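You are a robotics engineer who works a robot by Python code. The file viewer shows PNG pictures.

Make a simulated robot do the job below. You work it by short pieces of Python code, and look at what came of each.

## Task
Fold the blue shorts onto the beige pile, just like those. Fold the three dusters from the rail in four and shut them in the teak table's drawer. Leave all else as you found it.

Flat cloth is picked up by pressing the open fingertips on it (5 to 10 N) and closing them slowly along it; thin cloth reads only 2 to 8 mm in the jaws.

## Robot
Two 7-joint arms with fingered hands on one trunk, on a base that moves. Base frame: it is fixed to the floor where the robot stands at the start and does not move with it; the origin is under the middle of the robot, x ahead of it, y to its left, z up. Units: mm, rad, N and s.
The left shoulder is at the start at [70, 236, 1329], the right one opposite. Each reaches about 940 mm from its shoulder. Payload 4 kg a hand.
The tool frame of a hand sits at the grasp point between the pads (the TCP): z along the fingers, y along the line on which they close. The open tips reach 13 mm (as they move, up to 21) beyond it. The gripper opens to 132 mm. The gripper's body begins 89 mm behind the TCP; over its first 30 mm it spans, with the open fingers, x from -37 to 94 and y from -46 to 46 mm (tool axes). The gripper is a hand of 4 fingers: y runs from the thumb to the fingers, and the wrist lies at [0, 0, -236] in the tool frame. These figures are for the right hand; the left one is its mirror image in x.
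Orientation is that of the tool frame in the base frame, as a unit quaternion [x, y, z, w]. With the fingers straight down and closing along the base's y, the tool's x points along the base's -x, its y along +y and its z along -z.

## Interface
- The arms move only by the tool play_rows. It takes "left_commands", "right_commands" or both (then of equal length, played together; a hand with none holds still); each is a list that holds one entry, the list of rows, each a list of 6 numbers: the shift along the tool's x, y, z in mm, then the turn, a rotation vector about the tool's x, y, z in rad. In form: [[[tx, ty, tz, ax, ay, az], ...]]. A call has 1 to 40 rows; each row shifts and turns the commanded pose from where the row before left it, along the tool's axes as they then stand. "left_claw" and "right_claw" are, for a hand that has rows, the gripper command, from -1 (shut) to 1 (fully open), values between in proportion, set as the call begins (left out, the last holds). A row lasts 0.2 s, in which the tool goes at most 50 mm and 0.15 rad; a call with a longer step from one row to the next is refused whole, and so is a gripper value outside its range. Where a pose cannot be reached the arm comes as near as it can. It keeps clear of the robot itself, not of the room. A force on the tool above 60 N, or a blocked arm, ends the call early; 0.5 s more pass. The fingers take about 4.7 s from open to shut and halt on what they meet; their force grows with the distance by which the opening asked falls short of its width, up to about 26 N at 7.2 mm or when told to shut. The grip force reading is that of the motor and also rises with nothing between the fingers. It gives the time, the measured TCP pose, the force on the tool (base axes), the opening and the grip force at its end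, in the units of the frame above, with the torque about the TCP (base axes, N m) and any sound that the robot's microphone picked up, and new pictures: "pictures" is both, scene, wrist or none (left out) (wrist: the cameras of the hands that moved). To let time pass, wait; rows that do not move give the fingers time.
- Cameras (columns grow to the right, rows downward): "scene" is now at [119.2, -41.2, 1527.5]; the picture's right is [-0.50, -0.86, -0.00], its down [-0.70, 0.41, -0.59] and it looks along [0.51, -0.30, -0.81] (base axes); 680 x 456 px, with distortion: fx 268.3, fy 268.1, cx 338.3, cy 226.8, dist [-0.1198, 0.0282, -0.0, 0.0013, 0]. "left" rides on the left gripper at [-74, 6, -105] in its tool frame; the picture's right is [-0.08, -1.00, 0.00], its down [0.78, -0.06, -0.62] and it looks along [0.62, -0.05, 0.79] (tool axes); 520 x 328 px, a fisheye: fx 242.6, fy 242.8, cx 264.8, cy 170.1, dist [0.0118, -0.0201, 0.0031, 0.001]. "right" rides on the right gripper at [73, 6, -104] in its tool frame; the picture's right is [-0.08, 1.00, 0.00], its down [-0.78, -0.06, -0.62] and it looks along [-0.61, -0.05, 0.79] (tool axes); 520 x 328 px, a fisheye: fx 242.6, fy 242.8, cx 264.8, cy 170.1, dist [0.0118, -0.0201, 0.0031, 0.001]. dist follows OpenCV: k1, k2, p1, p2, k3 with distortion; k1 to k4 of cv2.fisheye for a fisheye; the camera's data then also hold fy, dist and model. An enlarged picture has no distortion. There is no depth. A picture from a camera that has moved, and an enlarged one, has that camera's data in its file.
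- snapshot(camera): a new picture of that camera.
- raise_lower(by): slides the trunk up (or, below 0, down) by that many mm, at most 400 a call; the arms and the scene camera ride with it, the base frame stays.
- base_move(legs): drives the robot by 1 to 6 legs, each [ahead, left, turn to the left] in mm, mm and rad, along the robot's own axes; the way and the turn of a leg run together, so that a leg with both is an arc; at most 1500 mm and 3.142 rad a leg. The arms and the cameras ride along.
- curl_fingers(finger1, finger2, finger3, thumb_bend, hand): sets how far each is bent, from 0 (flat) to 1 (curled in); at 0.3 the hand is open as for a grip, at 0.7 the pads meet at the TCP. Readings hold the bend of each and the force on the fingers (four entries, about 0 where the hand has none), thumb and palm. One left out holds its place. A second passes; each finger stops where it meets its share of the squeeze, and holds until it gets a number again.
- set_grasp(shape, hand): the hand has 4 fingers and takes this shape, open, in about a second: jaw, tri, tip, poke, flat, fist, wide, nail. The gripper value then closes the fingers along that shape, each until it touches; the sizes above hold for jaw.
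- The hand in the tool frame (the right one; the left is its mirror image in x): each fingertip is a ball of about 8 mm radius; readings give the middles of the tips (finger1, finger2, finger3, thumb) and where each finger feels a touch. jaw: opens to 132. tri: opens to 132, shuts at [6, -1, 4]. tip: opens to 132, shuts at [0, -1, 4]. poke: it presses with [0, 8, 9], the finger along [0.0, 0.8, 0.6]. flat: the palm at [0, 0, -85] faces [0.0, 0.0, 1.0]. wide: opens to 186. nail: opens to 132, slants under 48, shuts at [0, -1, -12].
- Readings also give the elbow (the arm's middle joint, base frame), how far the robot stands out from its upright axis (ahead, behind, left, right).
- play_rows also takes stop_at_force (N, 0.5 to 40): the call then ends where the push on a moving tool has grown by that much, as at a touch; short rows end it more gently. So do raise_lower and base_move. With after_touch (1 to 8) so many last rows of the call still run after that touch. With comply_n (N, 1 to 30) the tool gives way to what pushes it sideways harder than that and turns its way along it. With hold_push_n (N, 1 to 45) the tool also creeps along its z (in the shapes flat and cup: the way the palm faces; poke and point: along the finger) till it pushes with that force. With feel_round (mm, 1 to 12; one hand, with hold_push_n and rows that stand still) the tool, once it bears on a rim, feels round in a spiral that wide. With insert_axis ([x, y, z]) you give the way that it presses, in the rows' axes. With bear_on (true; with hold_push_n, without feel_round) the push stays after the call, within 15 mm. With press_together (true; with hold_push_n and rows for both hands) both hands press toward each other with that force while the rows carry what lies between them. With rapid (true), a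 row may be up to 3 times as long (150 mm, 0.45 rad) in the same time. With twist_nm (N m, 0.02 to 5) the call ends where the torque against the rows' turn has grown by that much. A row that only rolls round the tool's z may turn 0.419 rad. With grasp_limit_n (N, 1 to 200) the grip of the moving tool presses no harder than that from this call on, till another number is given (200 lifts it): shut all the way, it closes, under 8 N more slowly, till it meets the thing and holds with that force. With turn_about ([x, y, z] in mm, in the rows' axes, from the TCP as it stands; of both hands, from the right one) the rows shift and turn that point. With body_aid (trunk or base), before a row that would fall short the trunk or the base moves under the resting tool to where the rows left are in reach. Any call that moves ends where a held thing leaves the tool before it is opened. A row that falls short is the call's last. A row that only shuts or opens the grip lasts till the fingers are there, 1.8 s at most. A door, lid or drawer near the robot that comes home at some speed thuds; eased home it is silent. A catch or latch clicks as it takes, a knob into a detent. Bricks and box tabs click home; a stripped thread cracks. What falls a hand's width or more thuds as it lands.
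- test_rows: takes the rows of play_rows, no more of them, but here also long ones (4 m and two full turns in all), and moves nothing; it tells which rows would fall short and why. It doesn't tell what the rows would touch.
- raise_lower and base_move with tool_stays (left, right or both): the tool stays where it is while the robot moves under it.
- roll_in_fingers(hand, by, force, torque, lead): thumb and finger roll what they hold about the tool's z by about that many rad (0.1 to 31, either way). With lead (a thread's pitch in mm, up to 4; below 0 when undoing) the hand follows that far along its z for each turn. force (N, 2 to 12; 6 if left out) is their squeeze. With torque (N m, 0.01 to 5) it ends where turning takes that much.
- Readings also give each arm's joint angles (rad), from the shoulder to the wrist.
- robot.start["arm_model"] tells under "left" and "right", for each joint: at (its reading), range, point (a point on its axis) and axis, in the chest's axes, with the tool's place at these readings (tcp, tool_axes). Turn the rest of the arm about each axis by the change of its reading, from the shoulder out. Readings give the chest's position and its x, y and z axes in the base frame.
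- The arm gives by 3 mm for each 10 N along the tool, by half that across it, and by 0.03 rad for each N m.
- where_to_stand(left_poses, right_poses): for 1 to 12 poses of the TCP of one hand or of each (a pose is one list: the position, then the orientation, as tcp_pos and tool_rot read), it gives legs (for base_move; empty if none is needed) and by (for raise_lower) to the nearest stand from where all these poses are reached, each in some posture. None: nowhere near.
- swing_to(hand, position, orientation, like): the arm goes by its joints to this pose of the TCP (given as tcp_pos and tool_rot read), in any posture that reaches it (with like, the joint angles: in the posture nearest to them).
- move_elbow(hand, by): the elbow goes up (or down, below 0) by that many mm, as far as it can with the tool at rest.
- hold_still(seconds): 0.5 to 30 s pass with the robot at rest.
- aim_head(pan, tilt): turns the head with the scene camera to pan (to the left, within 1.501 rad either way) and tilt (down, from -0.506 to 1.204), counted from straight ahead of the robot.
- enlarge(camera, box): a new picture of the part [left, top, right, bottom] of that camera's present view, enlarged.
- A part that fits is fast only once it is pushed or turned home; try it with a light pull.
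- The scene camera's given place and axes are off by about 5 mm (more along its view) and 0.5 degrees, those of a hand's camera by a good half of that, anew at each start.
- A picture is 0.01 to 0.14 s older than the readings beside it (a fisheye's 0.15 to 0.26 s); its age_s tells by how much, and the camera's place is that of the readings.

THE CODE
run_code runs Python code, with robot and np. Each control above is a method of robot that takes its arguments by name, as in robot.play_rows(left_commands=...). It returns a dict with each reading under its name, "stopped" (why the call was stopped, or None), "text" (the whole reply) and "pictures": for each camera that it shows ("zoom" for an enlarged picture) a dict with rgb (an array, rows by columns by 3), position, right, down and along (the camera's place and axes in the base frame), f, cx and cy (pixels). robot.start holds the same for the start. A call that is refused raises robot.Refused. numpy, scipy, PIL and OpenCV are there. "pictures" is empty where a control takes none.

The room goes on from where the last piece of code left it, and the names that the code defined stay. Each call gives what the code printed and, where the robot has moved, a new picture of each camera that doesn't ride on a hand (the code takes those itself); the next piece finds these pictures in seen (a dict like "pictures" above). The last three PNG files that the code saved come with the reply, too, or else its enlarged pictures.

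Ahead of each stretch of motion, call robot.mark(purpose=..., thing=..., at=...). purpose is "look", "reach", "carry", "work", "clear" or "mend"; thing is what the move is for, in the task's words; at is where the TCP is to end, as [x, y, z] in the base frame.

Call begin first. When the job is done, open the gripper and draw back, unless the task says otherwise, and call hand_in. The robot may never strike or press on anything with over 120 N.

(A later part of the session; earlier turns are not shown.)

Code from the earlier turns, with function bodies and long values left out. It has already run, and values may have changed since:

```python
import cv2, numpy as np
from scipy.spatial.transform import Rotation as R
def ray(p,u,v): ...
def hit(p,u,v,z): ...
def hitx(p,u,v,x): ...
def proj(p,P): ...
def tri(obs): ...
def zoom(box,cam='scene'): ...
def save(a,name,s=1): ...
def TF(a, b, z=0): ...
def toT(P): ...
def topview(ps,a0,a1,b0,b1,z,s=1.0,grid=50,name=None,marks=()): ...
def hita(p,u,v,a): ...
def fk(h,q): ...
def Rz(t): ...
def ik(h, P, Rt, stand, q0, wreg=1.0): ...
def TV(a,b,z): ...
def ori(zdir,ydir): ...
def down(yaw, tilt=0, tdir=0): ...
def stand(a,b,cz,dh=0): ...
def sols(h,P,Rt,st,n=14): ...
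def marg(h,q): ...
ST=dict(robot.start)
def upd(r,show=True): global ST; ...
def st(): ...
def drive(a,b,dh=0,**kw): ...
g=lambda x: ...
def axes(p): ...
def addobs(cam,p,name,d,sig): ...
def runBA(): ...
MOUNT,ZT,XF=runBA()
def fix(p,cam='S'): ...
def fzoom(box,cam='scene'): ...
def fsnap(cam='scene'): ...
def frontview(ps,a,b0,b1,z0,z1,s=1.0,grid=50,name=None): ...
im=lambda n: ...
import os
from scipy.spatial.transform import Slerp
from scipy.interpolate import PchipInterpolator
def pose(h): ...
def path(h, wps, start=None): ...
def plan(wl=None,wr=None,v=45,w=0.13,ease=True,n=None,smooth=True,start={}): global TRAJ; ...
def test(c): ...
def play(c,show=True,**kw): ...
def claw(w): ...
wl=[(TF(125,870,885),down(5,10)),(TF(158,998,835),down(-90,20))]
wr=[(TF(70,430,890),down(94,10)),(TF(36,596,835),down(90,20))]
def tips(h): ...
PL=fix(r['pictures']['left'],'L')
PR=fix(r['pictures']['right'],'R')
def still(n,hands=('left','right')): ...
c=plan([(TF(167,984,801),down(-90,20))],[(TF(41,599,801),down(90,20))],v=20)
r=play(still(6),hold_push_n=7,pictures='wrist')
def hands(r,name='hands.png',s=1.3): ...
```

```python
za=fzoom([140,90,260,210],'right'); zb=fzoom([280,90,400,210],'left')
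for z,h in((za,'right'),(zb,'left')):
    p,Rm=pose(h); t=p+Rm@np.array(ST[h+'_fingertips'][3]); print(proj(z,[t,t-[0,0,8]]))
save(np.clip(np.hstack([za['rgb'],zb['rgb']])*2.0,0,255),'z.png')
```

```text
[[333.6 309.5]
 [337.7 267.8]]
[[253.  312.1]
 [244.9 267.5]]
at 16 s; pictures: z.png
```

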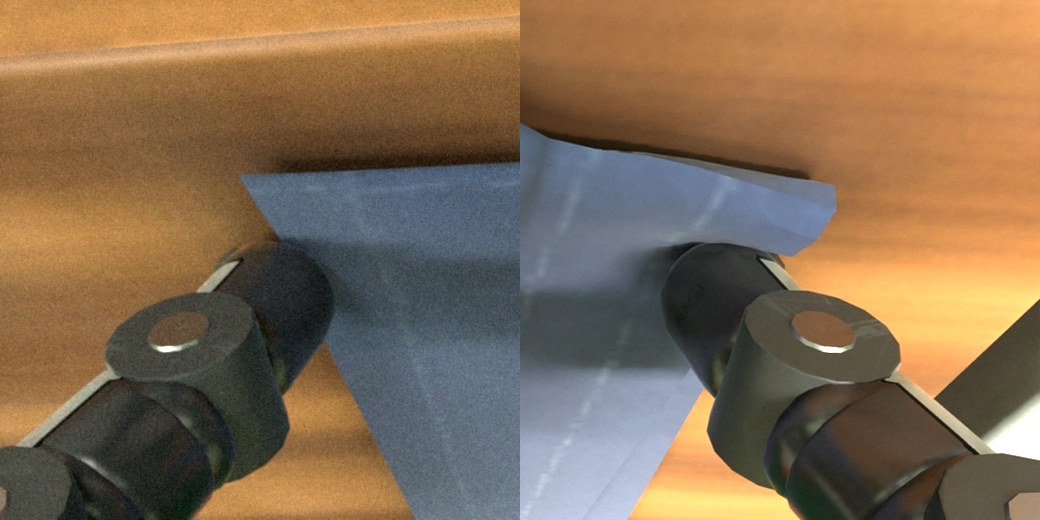

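```python
MOUNT[1,:3]=[-1.5,0,0]; MOUNT[2,:3]=[1.5,0,0]
rows=[[0,2.3,0,0,0,0]]*11+[[0.]*6]*3
r=play(dict(left_commands=[rows],right_commands=[rows]),hold_push_n=7,left_claw=-1,right_claw=-1,pictures='wrist')
print(ST['left_finger forces'],ST['right_finger forces']); print(tips('left'),tips('right'))
za=fzoom([190,70,340,220],'right'); zb=fzoom([190,70,340,220],'left')
save(np.clip(np.hstack([zb['rgb'],za['rgb']])*1.8,0,255),'z.png'); hands(r)
```

```text
t=18.8 stopped=None base=[372.3, 135.0, -0.145] T=[-327.8  748.2] cz=1328
  left T [168.9 957.9 799. ] F [1.0, -1.6, 6.6] w 2.1 g 26.2 q [-0.09, 0.12, -0.03, 1.88, -0.6, -1.4, -0.9] elb [-256.6 1025.2  981.9]
  right T [ 44.  624.4 796.6] F [0.4, 0.4, 8.5] w 0.0 g 0.0 q [1.09, 0.58, -1.9, 2.08, -1.14, -0.99, 1.39] elb [   7.2  346.5 1177. ]
[0.1, 0.0, 0.1, 0.0, 0.0, 0.0] [0.0, 0.1, 0.1, 0.0, 3.1, 0.1]
[[143.6 859.8 799.3]
 [170.7 948.  794.3]
 [186.6 859.4 815.9]
 [169.9 967.8 795.6]] [[ 17.3 727.8 800.6]
 [ 45.4 633.1 790.5]
 [ 60.5 728.1 817.1]
 [ 45.3 611.2 792.6]]
at 19 s; pictures: scene, z.png, hands.png
```

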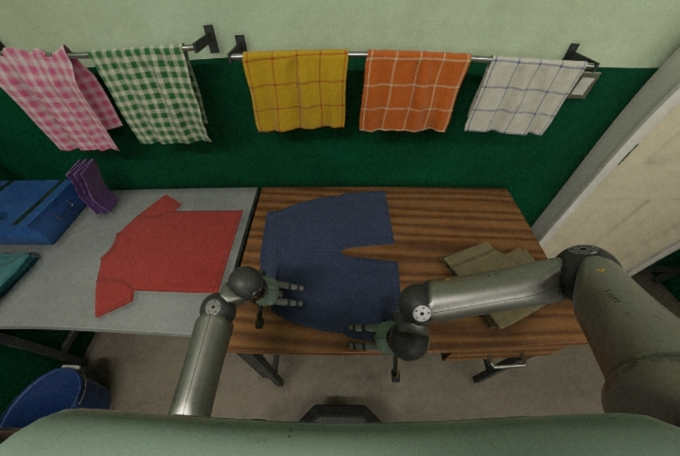

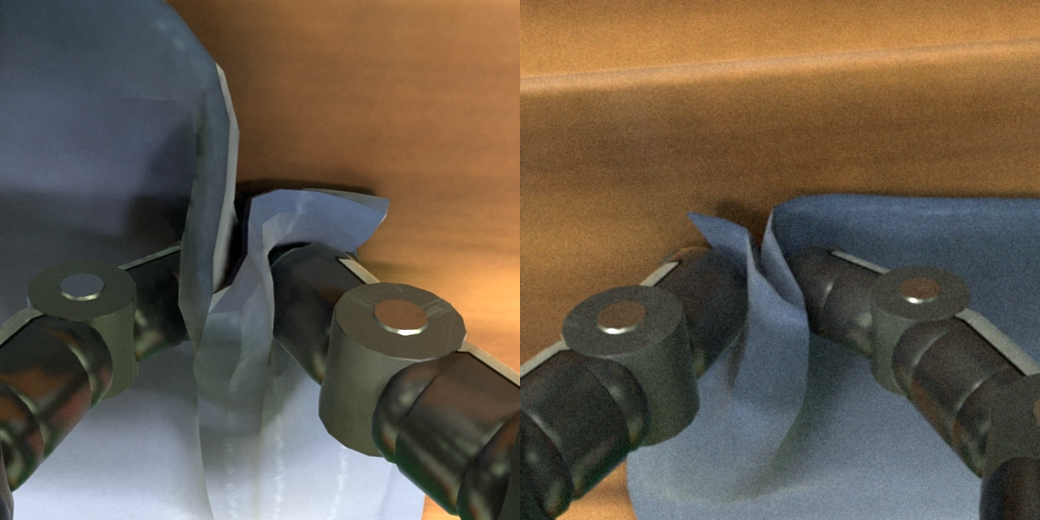

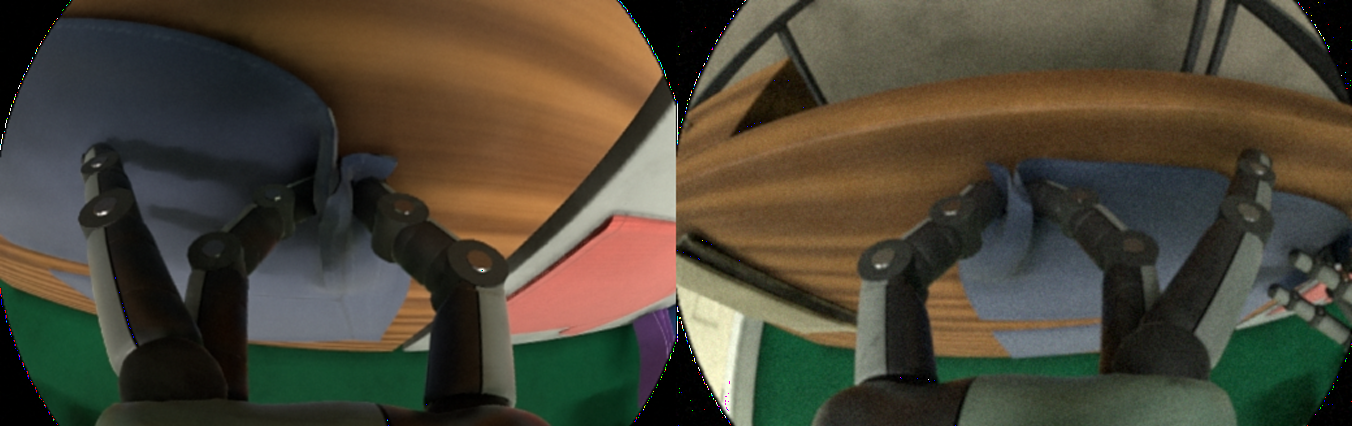

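```python
robot.mark(purpose='work',thing='blue shorts',at=TF(649,624,815).tolist())
c=plan([(TF(178,958,818),down(-90,20))],[(TF(66,624,835),down(90,20))],v=12,ease=False)
r=play(c,pictures='wrist')
print(ST['left_finger forces'],ST['right_finger forces']); print(tips('left'),tips('right'))
za=fzoom([190,70,340,220],'right'); zb=fzoom([190,70,340,220],'left')
save(np.clip(np.hstack([zb['rgb'],za['rgb']])*1.8,0,255),'z.png'); hands(r)
```

```text
t=20.4 stopped=None base=[372.3, 135.0, -0.145] T=[-327.8  748.2] cz=1328
  left T [177.5 958.4 815.1] F [0.1, -0.9, 0.5] w 2.1 g 25.7 q [-0.06, 0.06, 0.01, 1.9, -0.63, -1.47, -0.92] elb [-244.9 1007.5  979.9]
  right T [ 65.7 623.6 832.5] F [0.5, 0.1, -0.5] w 0.3 g 11.2 q [1.19, 0.58, -1.88, 2.13, -1.26, -0.9, 1.51] elb [  22.8  349.7 1205.1]
[0.0, 0.0, 0.0, 0.0, 0.1, 0.1] [0.0, 0.1, 0.0, 0.1, 0.0, 0.1]
[[157.3 878.5 804.2]
 [179.5 949.3 810.7]
 [200.5 878.3 820. ]
 [178.4 968.3 811.8]] [[ 44.9 708.2 823.1]
 [ 67.4 631.7 828. ]
 [ 88.5 707.8 838.3]
 [ 66.5 612.9 828.7]]
at 21 s; pictures: scene, z.png, hands.png
```

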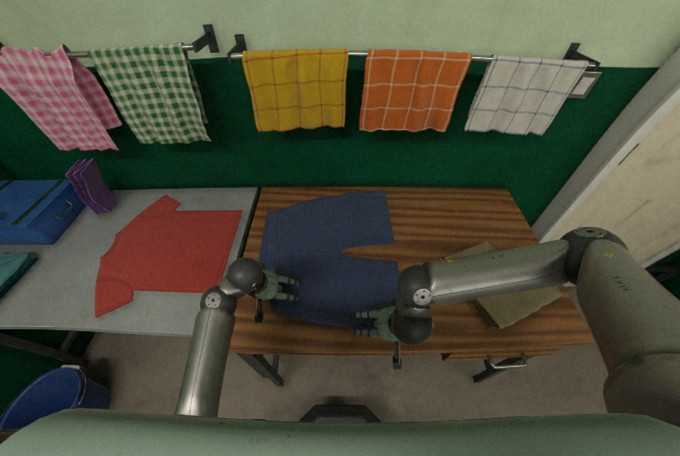

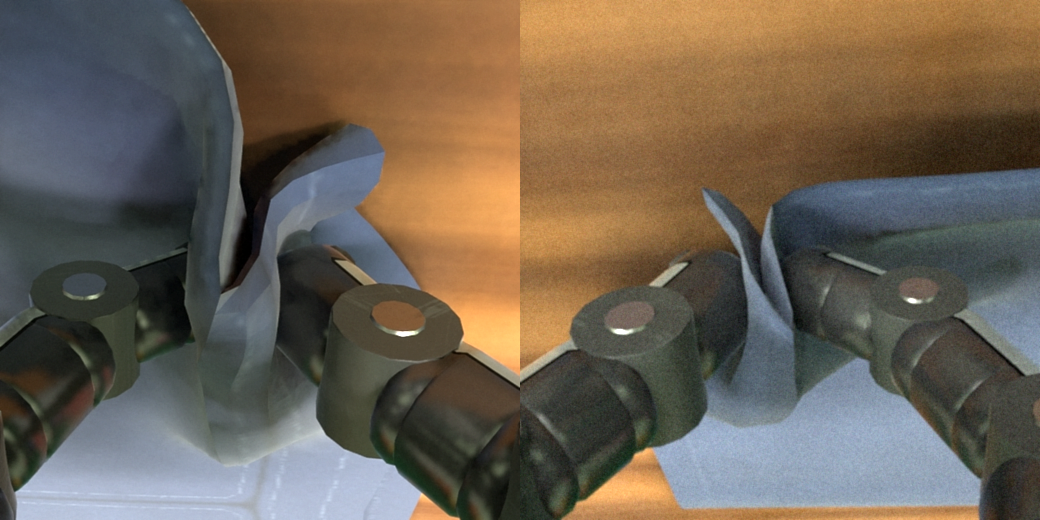

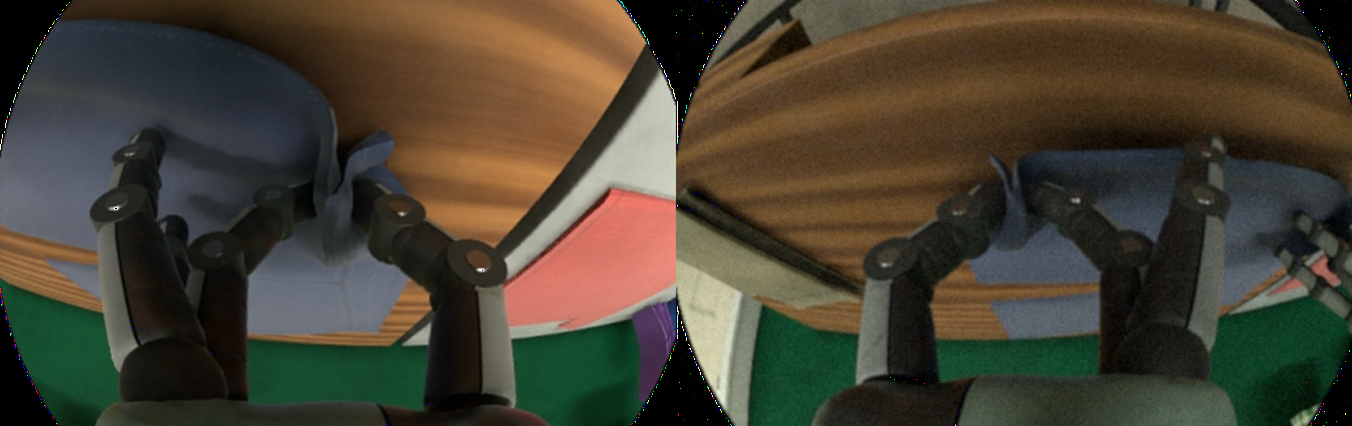

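```python
c=plan([(TF(215,958,852),down(-90,18)),(TF(262,958,890),down(-90,16))],[(TF(150,624,915),down(90,18)),(TF(250,624,1000),down(90,16))],v=30)
test(c); r=play(c,pictures='both'); hands(r)
z=fzoom([210,170,450,350])
```

```text
11 rows: every row is in reach
left fingertips at the last pose, as now bent (base frame): [[954.0, 186.0, 880.0], [986.0, 250.0, 885.0], [998.0, 179.0, 892.0], [988.0, 269.0, 887.0]]
right fingertips at the last pose, as now bent (base frame): [[917.0, 17.0, 991.0], [929.0, -61.0, 995.0], [961.0, 11.0, 1004.0], [926.0, -80.0, 996.0]]
t=23.5 stopped=None base=[372.3, 135.0, -0.145] T=[-327.8  748.2] cz=1328
  left T [263.  958.2 889.5] F [0.3, -1.4, 0.6] w 2.1 g 26.2 q [0.27, -0.1, 0.14, 1.73, -0.64, -1.74, -1.06] elb [-134.3  954.5 1003.9]
  right T [250.3 625.2 999.6] F [0.3, 1.2, -1.4] w 0.0 g 12.1 q [1.74, 0.5, -1.88, 1.79, -1.24, -0.17, 1.27] elb [  57.1  372.7 1373.2]
at 24 s; pictures: scene, hands.png
```

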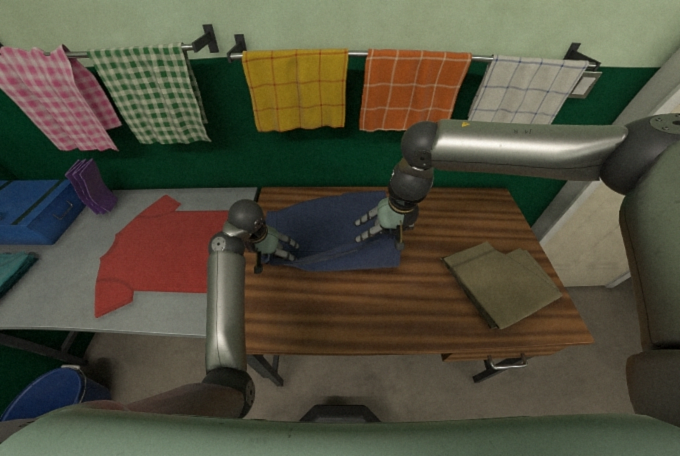

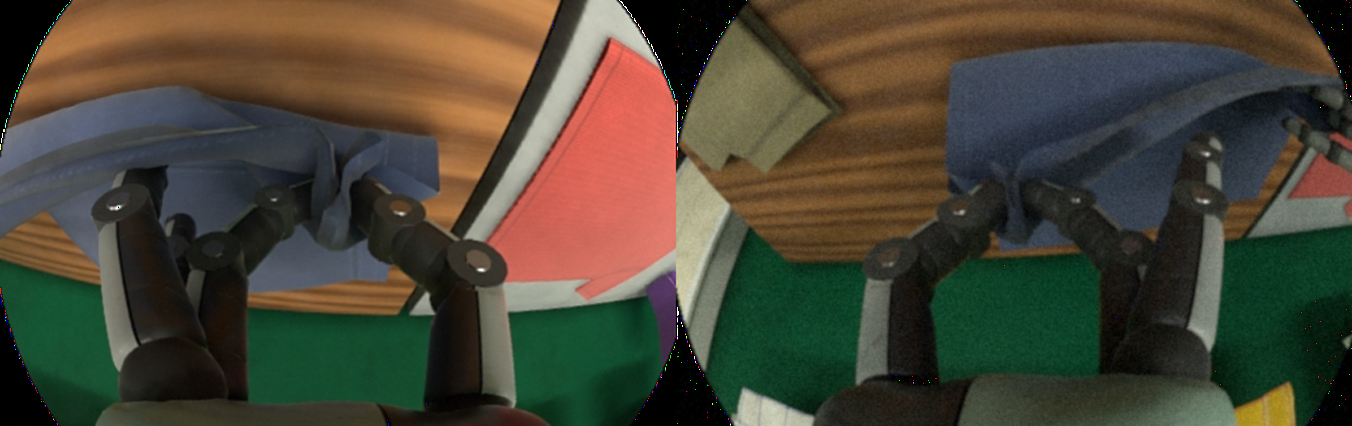

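```python
z=fzoom([240,175,430,300]); save(np.clip(z['rgb']*1.8,0,255),'z.png')
za=fzoom([180,20,520,230],'right'); zb=fzoom([0,40,350,250],'left')
save(np.clip(np.hstack([zb['rgb'],za['rgb']])*1.8,0,255),'z2.png')
```

```text
at 24 s; pictures: z.png, z2.png
```

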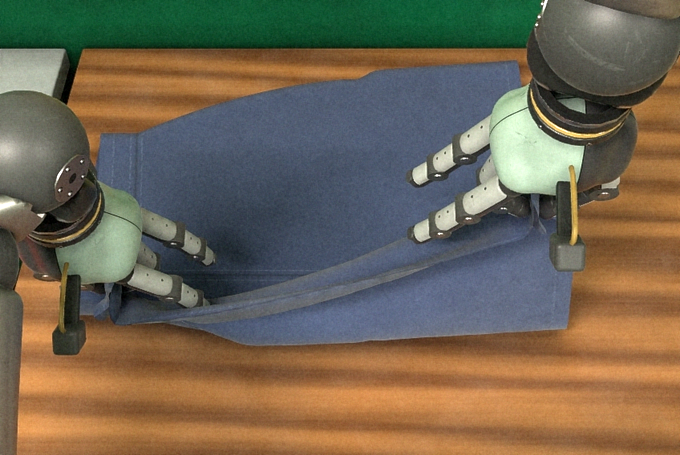

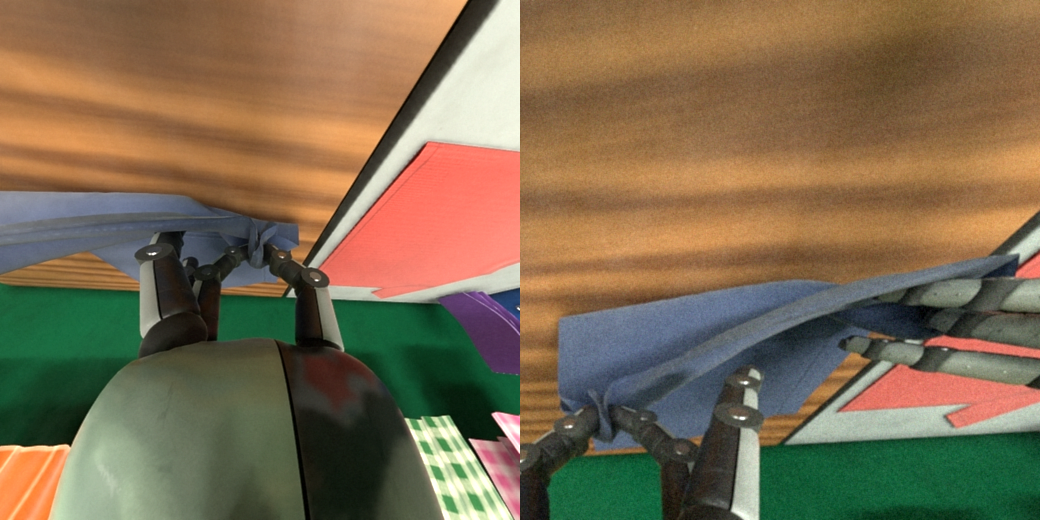

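```python
r=drive(-120,748)
wl=[(TF(486,958,868),down(-90,8)),(TF(500,958,835),down(-90,0))]
wr=[(TF(540,624,915),down(90,20)),(TF(612,624,845),down(90,24))]
c=plan(wl,wr,v=28); test(c)
PL=fsnap('left'); PR=fsnap('right'); save(np.clip(np.hstack([PL['rgb'],PR['rgb']])*1.3,0,255),'hands.png',1.3)
```

```text
t=25.8 stopped=None base=[582.2, 106.0, -0.142] T=[-115.9  749.1] cz=1328
  left T [473.3 958.7 888.9] F [0.5, -1.2, 0.5] w 2.1 g 26.3 q [0.27, -0.1, 0.14, 1.74, -0.65, -1.74, -1.07] elb [  74.  954. 1003.]
  right T [461.6 626.  998.8] F [1.0, 1.2, -1.1] w 0.0 g 11.4 q [1.74, 0.5, -1.88, 1.8, -1.24, -0.18, 1.28] elb [ 267.1  372.4 1374.1]
10 rows: every row is in reach
left fingertips at the last pose, as now bent (base frame): [[1186.0, 152.0, 833.0], [1218.0, 217.0, 831.0], [1231.0, 145.0, 832.0], [1221.0, 236.0, 833.0]]
right fingertips at the last pose, as now bent (base frame): [[1275.0, -34.0, 836.0], [1287.0, -114.0, 841.0], [1317.0, -40.0, 855.0], [1284.0, -132.0, 843.0]]
at 26 s; pictures: scene, hands.png
```

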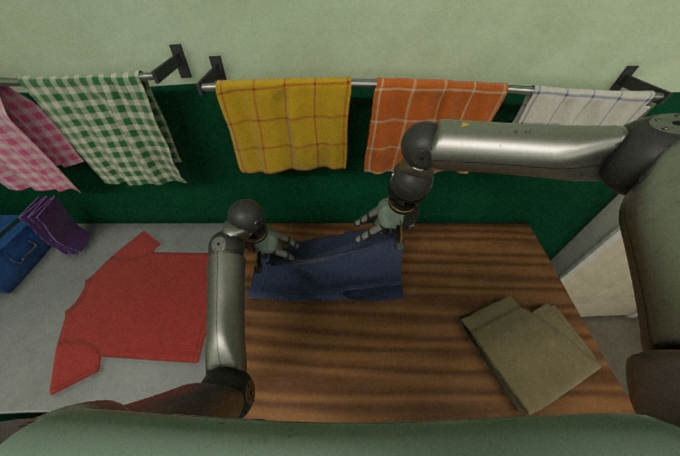

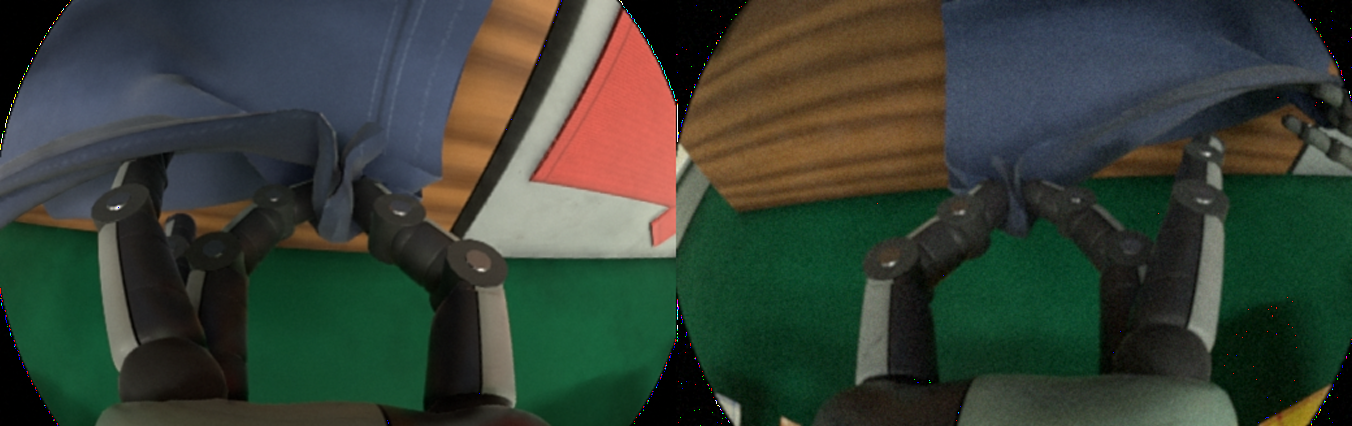

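```python
def top(box,a0,a1,b0,b1,z=783,s=1.6,name='top.png',gain=1.0):
    S=fsnap(); zz=fzoom(box)
    topview([S,zz],a0,a1,b0,b1,z,s,name=name); return S,zz
_=top([235,195,425,320],280,720,480,1100,790,1.8)
```

```text
at 27 s; pictures: top.png
```

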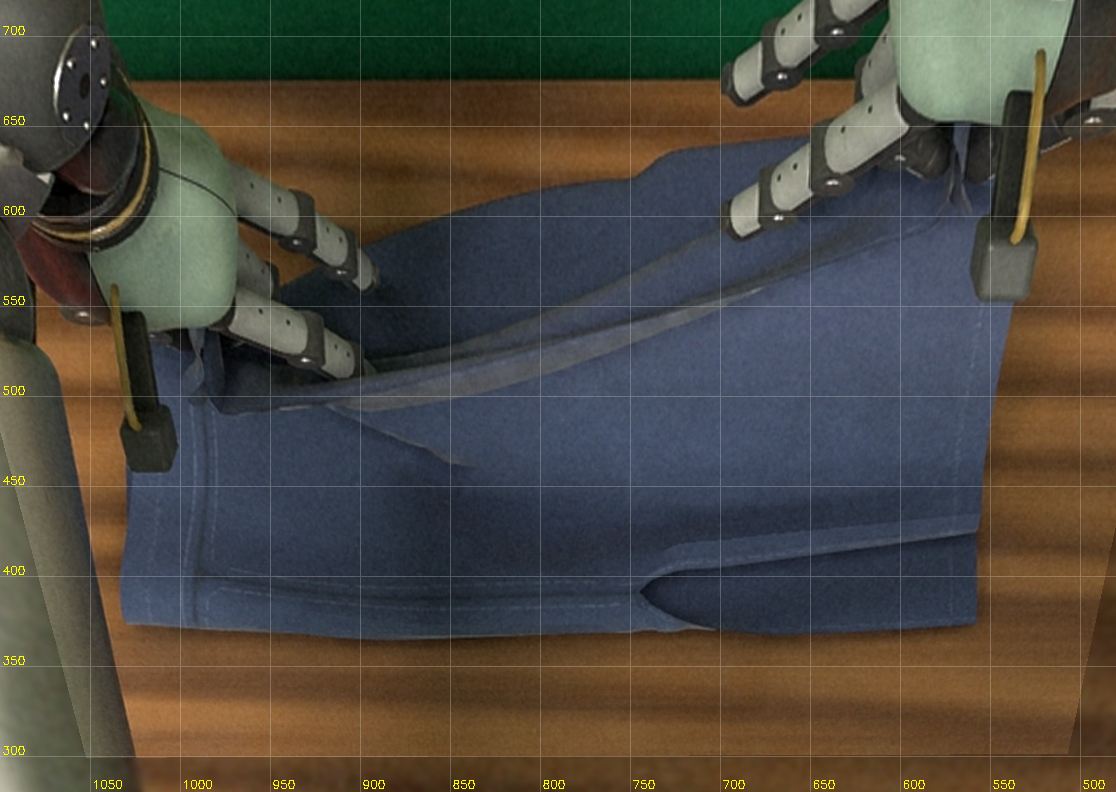

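```python
robot.mark(purpose='mend',thing='blue shorts',at=TF(520,624,890).tolist())
wl=[(TF(420,958,936),down(-90,20)),(TF(366,958,982),down(-90,24)),(TF(328,958,946),down(-90,22)),(TF(352,958,940),down(-90,20)),(TF(435,958,858),down(-90,8))]
wr=[(TF(412,624,1048),down(90,22)),(TF(364,624,1098),down(90,26)),(TF(328,624,1064),down(90,24)),(TF(352,624,1056),down(90,22)),(TF(490,624,918),down(90,18))]
c=plan(wl,wr,v=22,smooth=False); r=test(c)
```

```text
21 rows: every row is in reach
left fingertips at the last pose, as now bent (base frame): [[1122.0, 161.0, 853.0], [1155.0, 226.0, 854.0], [1167.0, 155.0, 858.0], [1157.0, 245.0, 856.0]]
right fingertips at the last pose, as now bent (base frame): [[1153.0, -16.0, 911.0], [1165.0, -96.0, 913.0], [1197.0, -23.0, 925.0], [1162.0, -115.0, 915.0]]
at 27 s; pictures: scene
```

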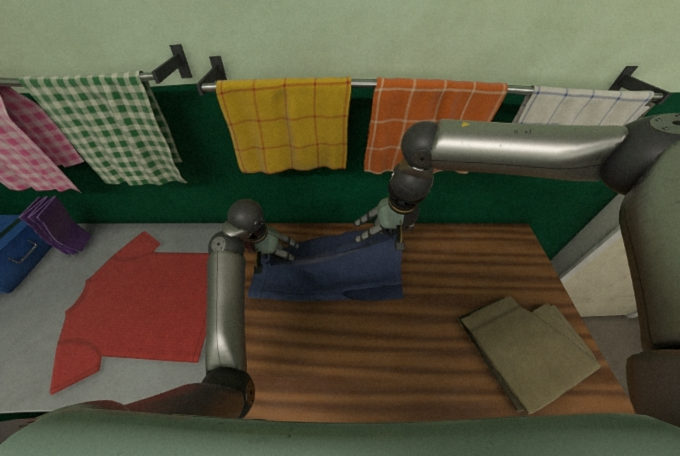

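```python
c=plan(wl[:3],wr[:3],v=22,smooth=False); r=play(c,pictures='wrist'); hands(r)
_=top([225,195,445,335],260,720,480,1100,783,1.8)
```

```text
t=30.6 stopped=None base=[582.1, 106.0, -0.142] T=[-116.   749.1] cz=1329
  left T [326.4 958.1 946.9] F [0.4, -1.4, 0.9] w 2.1 g 26.0 q [-0.17, -0.07, 0.0, 2.37, -0.23, -1.81, -1.38] elb [-73.6 960.1 982. ]
  right T [ 326.4  625.2 1064.4] F [0.6, 1.6, -1.6] w 0.0 g 15.3 q [2.11, 0.47, -2.04, 2.43, -1.22, -0.24, 1.88] elb [ 235.5  381.1 1483. ]
at 32 s; pictures: scene, hands.png, top.png
```

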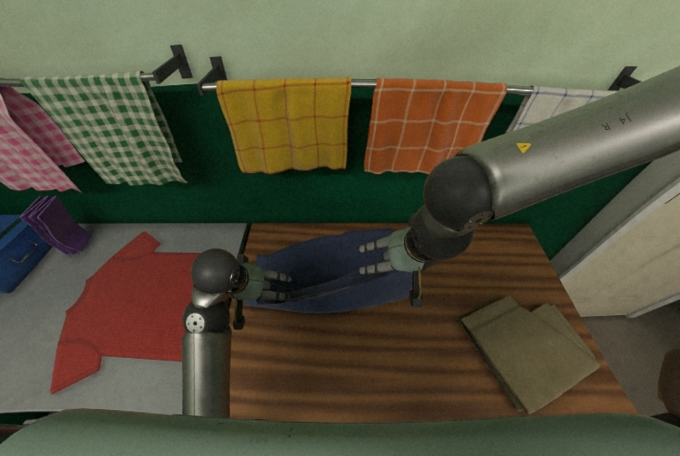

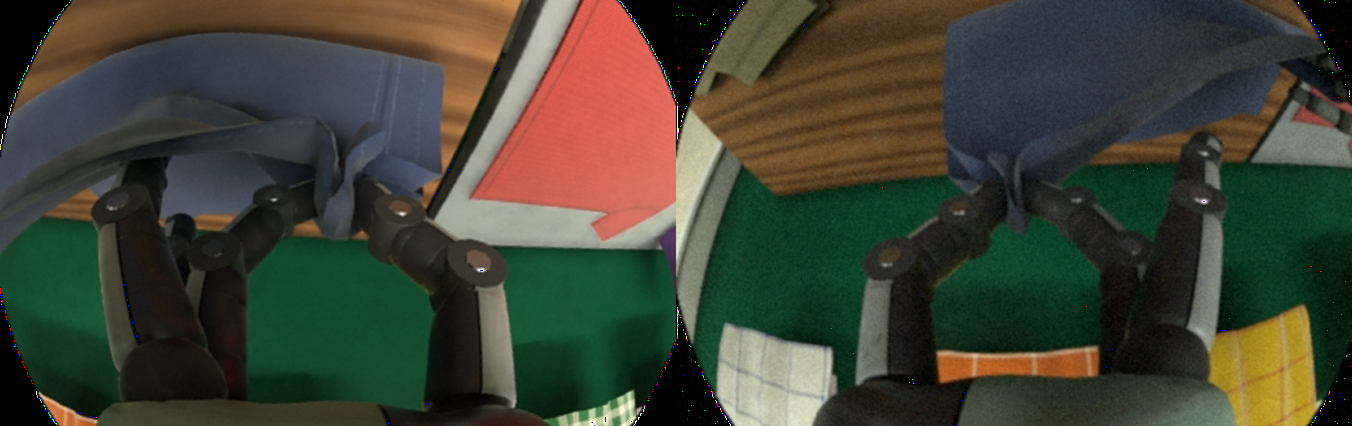

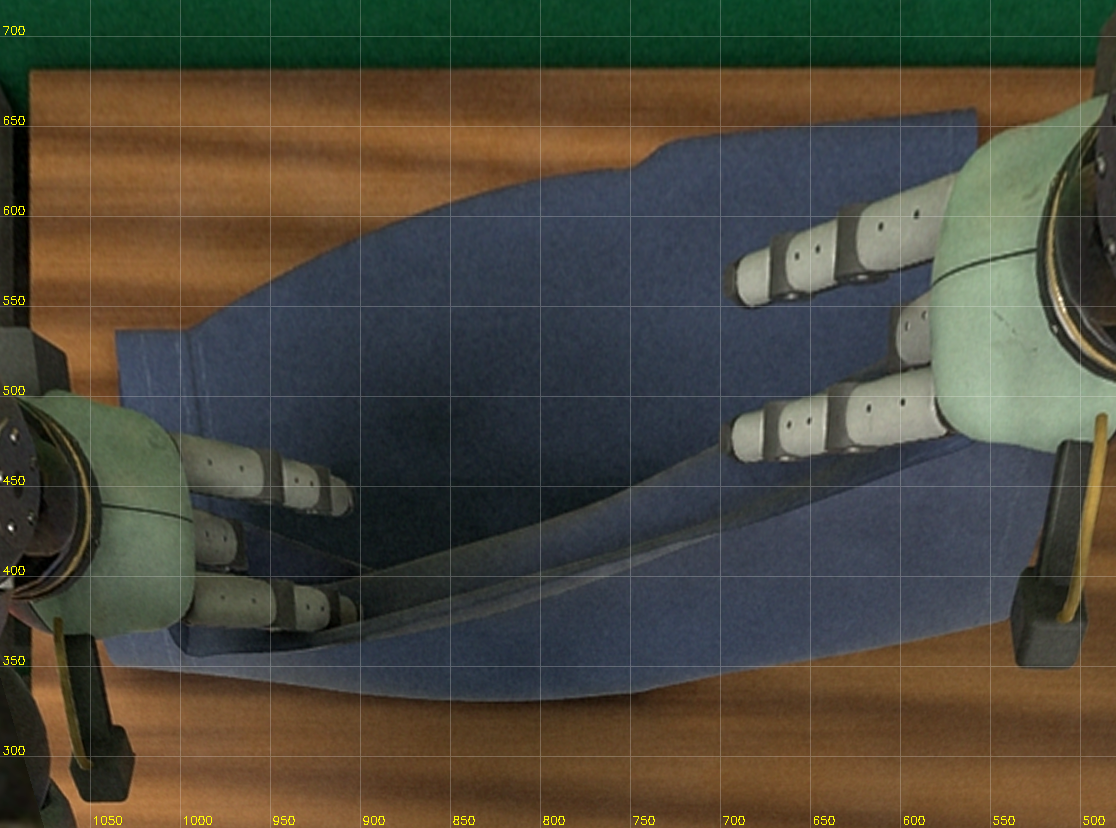

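```python
robot.mark(purpose='work',thing='blue shorts',at=TF(600,624,825).tolist())
wl=[(TF(348,958,940),down(-90,20)),(TF(415,958,875),down(-90,10)),(TF(462,958,835),down(-90,0))]
wr=[(TF(350,624,1055),down(90,22)),(TF(470,624,935),down(90,18)),(TF(565,624,843),down(90,18))]
c=plan(wl,wr,v=24); test(c); r=play(c,pictures='wrist'); hands(r)
_=top([225,195,445,335],280,720,480,1100,786,1.8)
```

```text
16 rows: every row is in reach
left fingertips at the last pose, as now bent (base frame): [[1150.0, 158.0, 831.0], [1182.0, 223.0, 829.0], [1195.0, 151.0, 829.0], [1185.0, 242.0, 831.0]]
right fingertips at the last pose, as now bent (base frame): [[1228.0, -28.0, 834.0], [1240.0, -106.0, 837.0], [1271.0, -34.0, 848.0], [1237.0, -125.0, 838.0]]
t=36.2 stopped=None base=[582.1, 106.0, -0.142] T=[-116.   749.1] cz=1328
  left T [461.5 959.1 833.7] F [0.0, -0.3, -0.1] w 2.1 g 26.1 q [0.36, -0.04, 0.02, 1.46, -0.21, -1.82, -1.37] elb [ 104.9  970.6 1015. ]
  right T [564.2 623.7 841.7] F [0.4, 0.8, -0.2] w 0.0 g 11.3 q [1.5, 0.26, -2.12, 1.17, -0.83, -0.11, 0.98] elb [ 292.3  450.8 1288.1]
at 36 s; pictures: scene, hands.png, top.png
```

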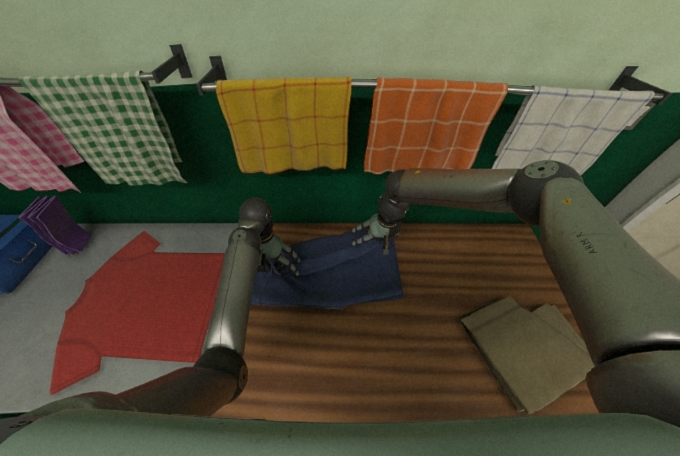

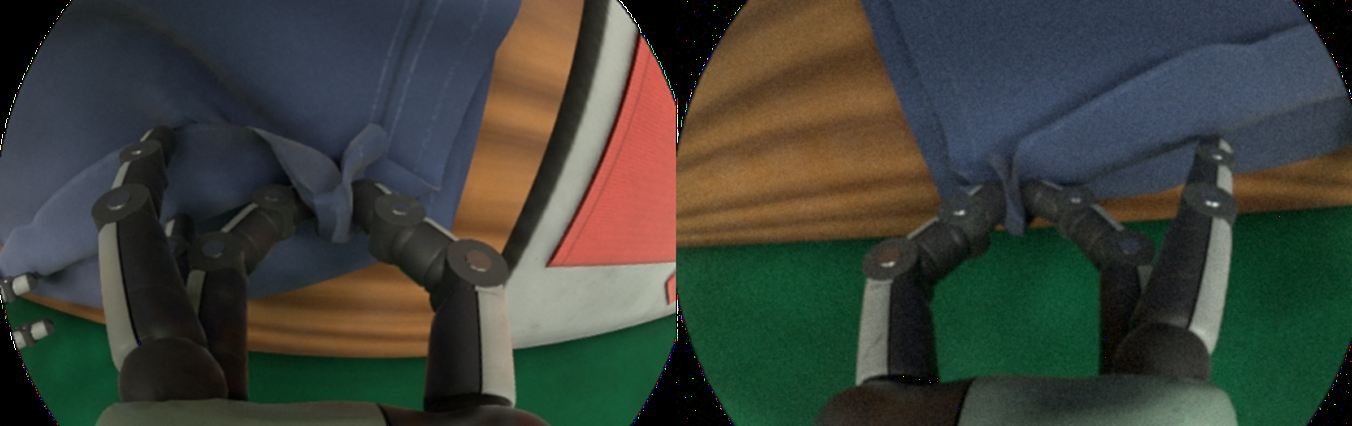

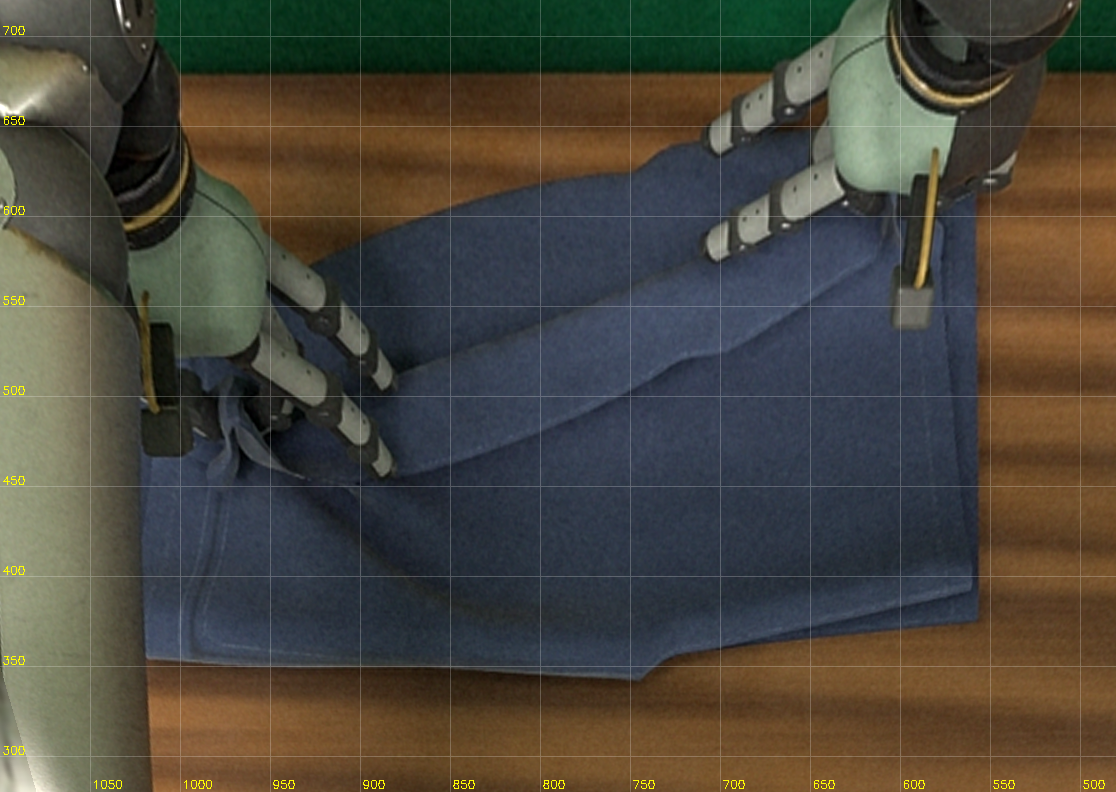

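```python
wl=[(TF(480,960,820),down(-90,0)),(TF(496,962,814),down(-90,0))]
wr=[(TF(595,622,823),down(90,18)),(TF(622,620,814),down(90,18))]
c=plan(wl,wr,v=12); test(c); r=play(c,pictures='wrist'); hands(r)
_=top([225,195,445,335],280,720,480,1100,786,1.8)
```

```text
8 rows: every row is in reach
left fingertips at the last pose, as now bent (base frame): [[1184.0, 156.0, 810.0], [1216.0, 221.0, 809.0], [1230.0, 149.0, 810.0], [1219.0, 240.0, 811.0]]
right fingertips at the last pose, as now bent (base frame): [[1284.0, -35.0, 809.0], [1297.0, -118.0, 809.0], [1328.0, -42.0, 823.0], [1294.0, -137.0, 811.0]]
t=38.4 stopped=None base=[582.1, 106.0, -0.142] T=[-116.   749.1] cz=1328
  left T [496.2 961.3 814.3] F [-0.1, -2.7, 1.2] w 2.1 g 25.8 q [0.46, -0.03, 0.01, 1.26, -0.2, -1.72, -1.37] elb [ 134.3  976.7 1031.1]
  right T [621.8 621.2 814.4] F [-1.0, 3.2, -0.5] w 0.0 g 25.7 q [1.38, 0.07, -2.16, 0.68, -0.79, 0.1, 0.81] elb [ 290.8  516.2 1245.1]
at 38 s; pictures: scene, hands.png, top.png
```

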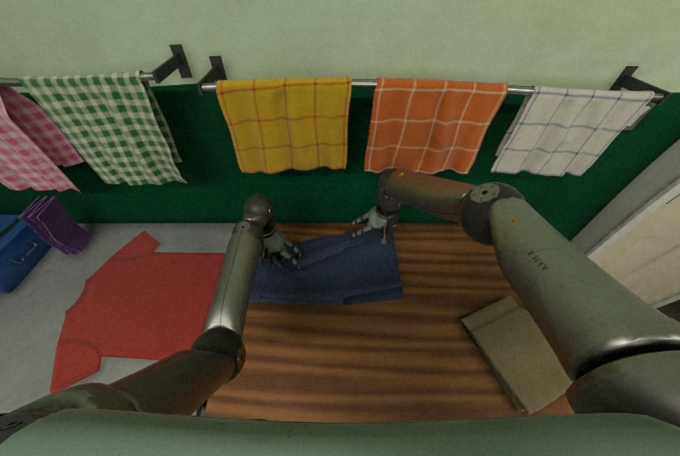

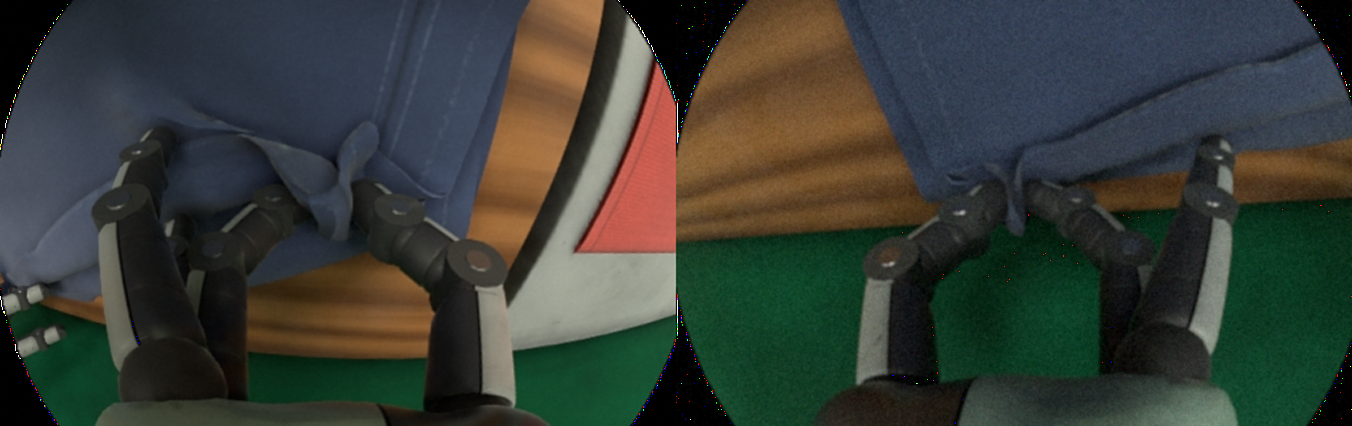

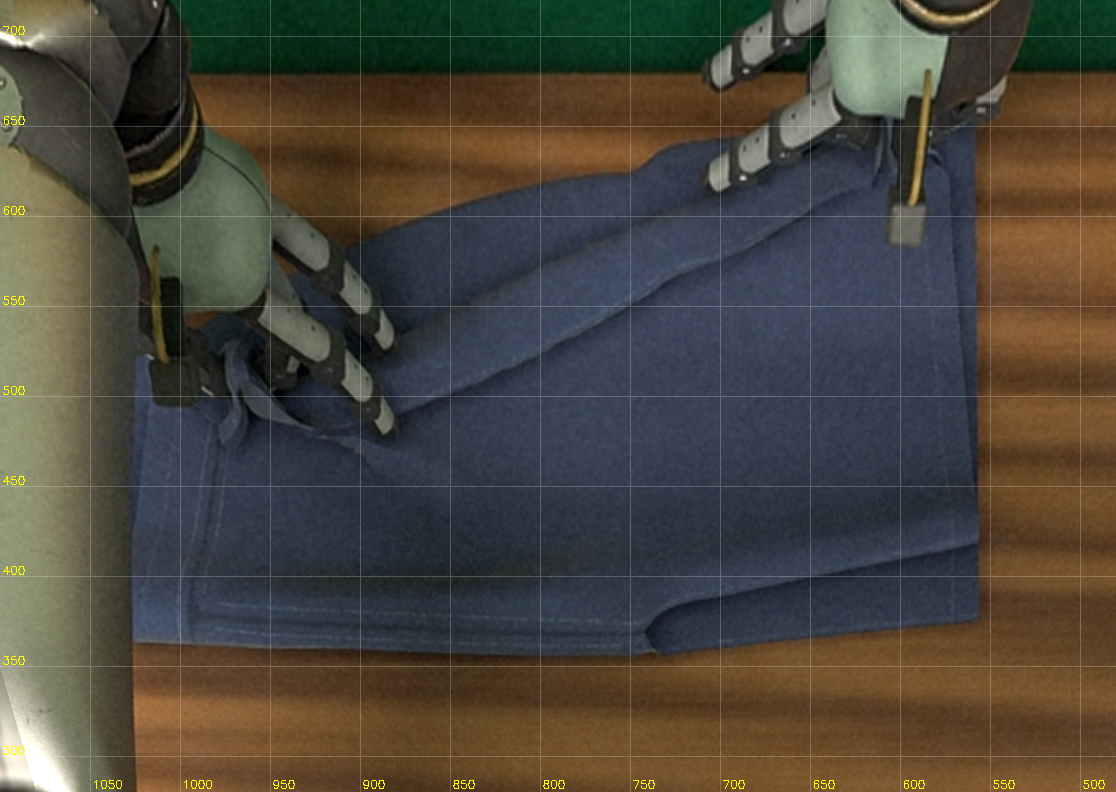

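```python
robot.mark(purpose='clear',thing='blue shorts',at=TF(470,590,900).tolist())
rows=[[0,-3,0,0,0,0]]*5
r=play(dict(left_commands=[rows],right_commands=[rows]),left_claw=claw(60),right_claw=claw(60),show=False)
wl=[(TF(492,978,860),down(-90,4)),(TF(400,985,900),down(-90,14))]
wr=[(TF(606,604,856),down(90,24)),(TF(500,570,900),down(90,22))]
c=plan(wl,wr,v=30); r=play(c,pictures='wrist'); hands(r)
_=top([225,195,445,335],280,720,480,1100,786,1.8)
```

```text
t=43.4 stopped=None base=[582.1, 106.0, -0.142] T=[-116.   749.1] cz=1330
  left T [399.9 984.7 899.6] F [0.2, 0.0, 0.8] w 58.5 g 0.0 q [0.08, -0.09, 0.12, 2.0, -0.27, -1.83, -1.43] elb [ 11.8 957.5 987.1]
  right T [499.  569.8 900.5] F [0.6, -0.1, -0.2] w 60.3 g 0.0 q [1.65, 0.56, -2.13, 1.69, -0.87, -0.34, 1.08] elb [ 261.7  353.5 1337. ]
at 43 s; pictures: scene, hands.png, top.png
```

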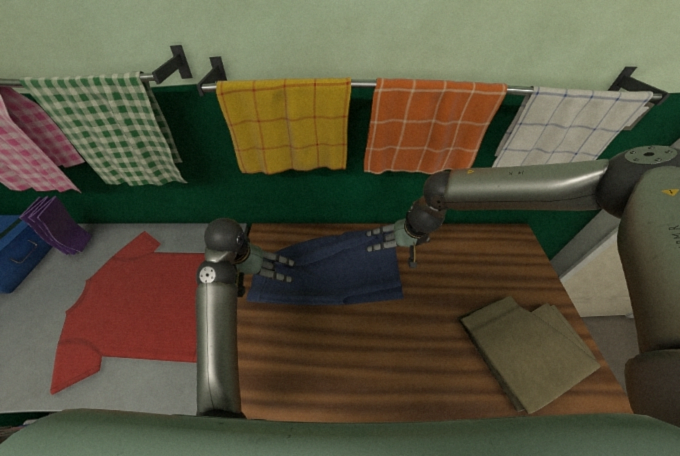

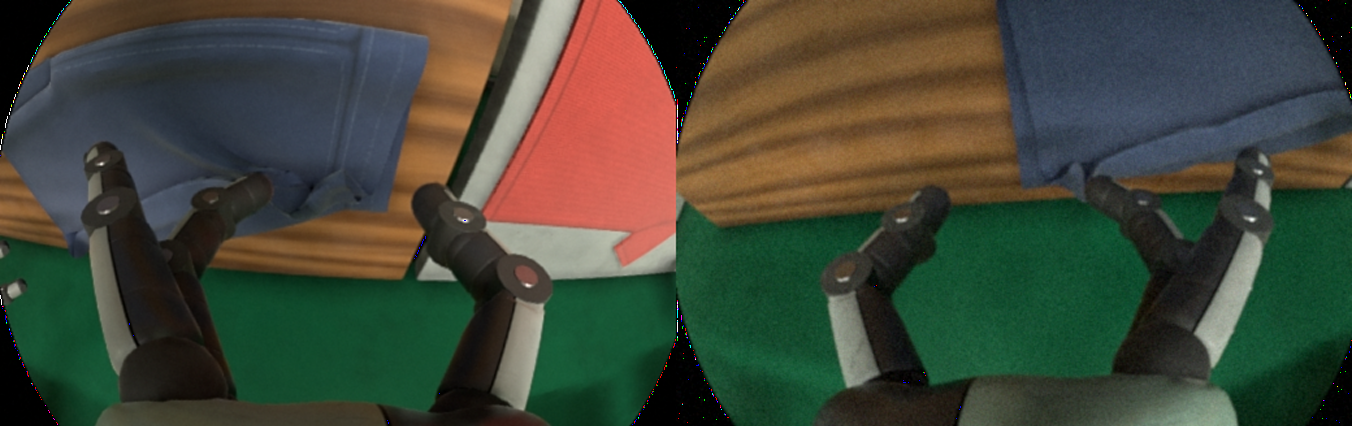

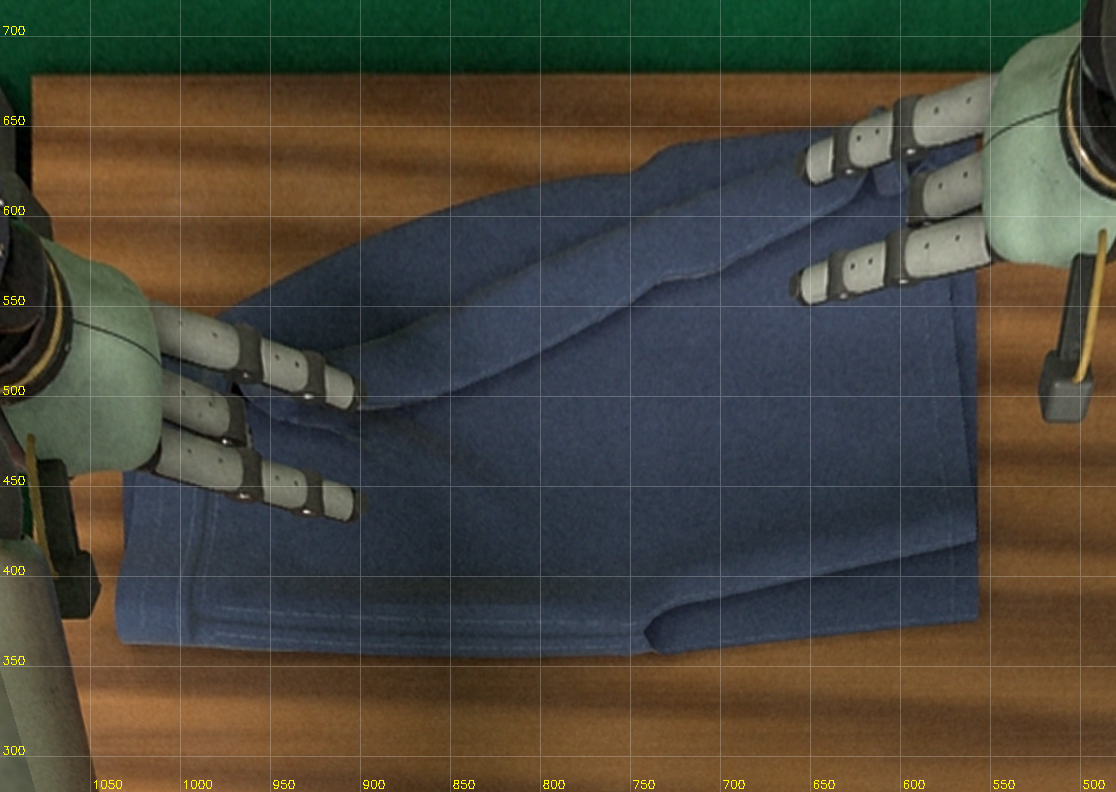

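```python
za=fzoom([240,70,420,200],'right'); zb=fzoom([150,90,320,220],'left')
save(np.clip(np.hstack([zb['rgb'],za['rgb']])*2.0,0,255)[::-1,::-1],'z2.png')
PL=fsnap('left'); PR=fsnap('right')
topview([PL,zb],330,700,780,1100,790,1.8,name='a.png');topview([PR,za],330,700,500,820,790,1.8,name='b.png')
save(np.clip(np.hstack([im('a.png'),im('b.png')])*1.3,0,255),'tv.png'); os.remove('a.png'); os.remove('b.png')
```

```text
at 43 s; pictures: z2.png, tv.png
```

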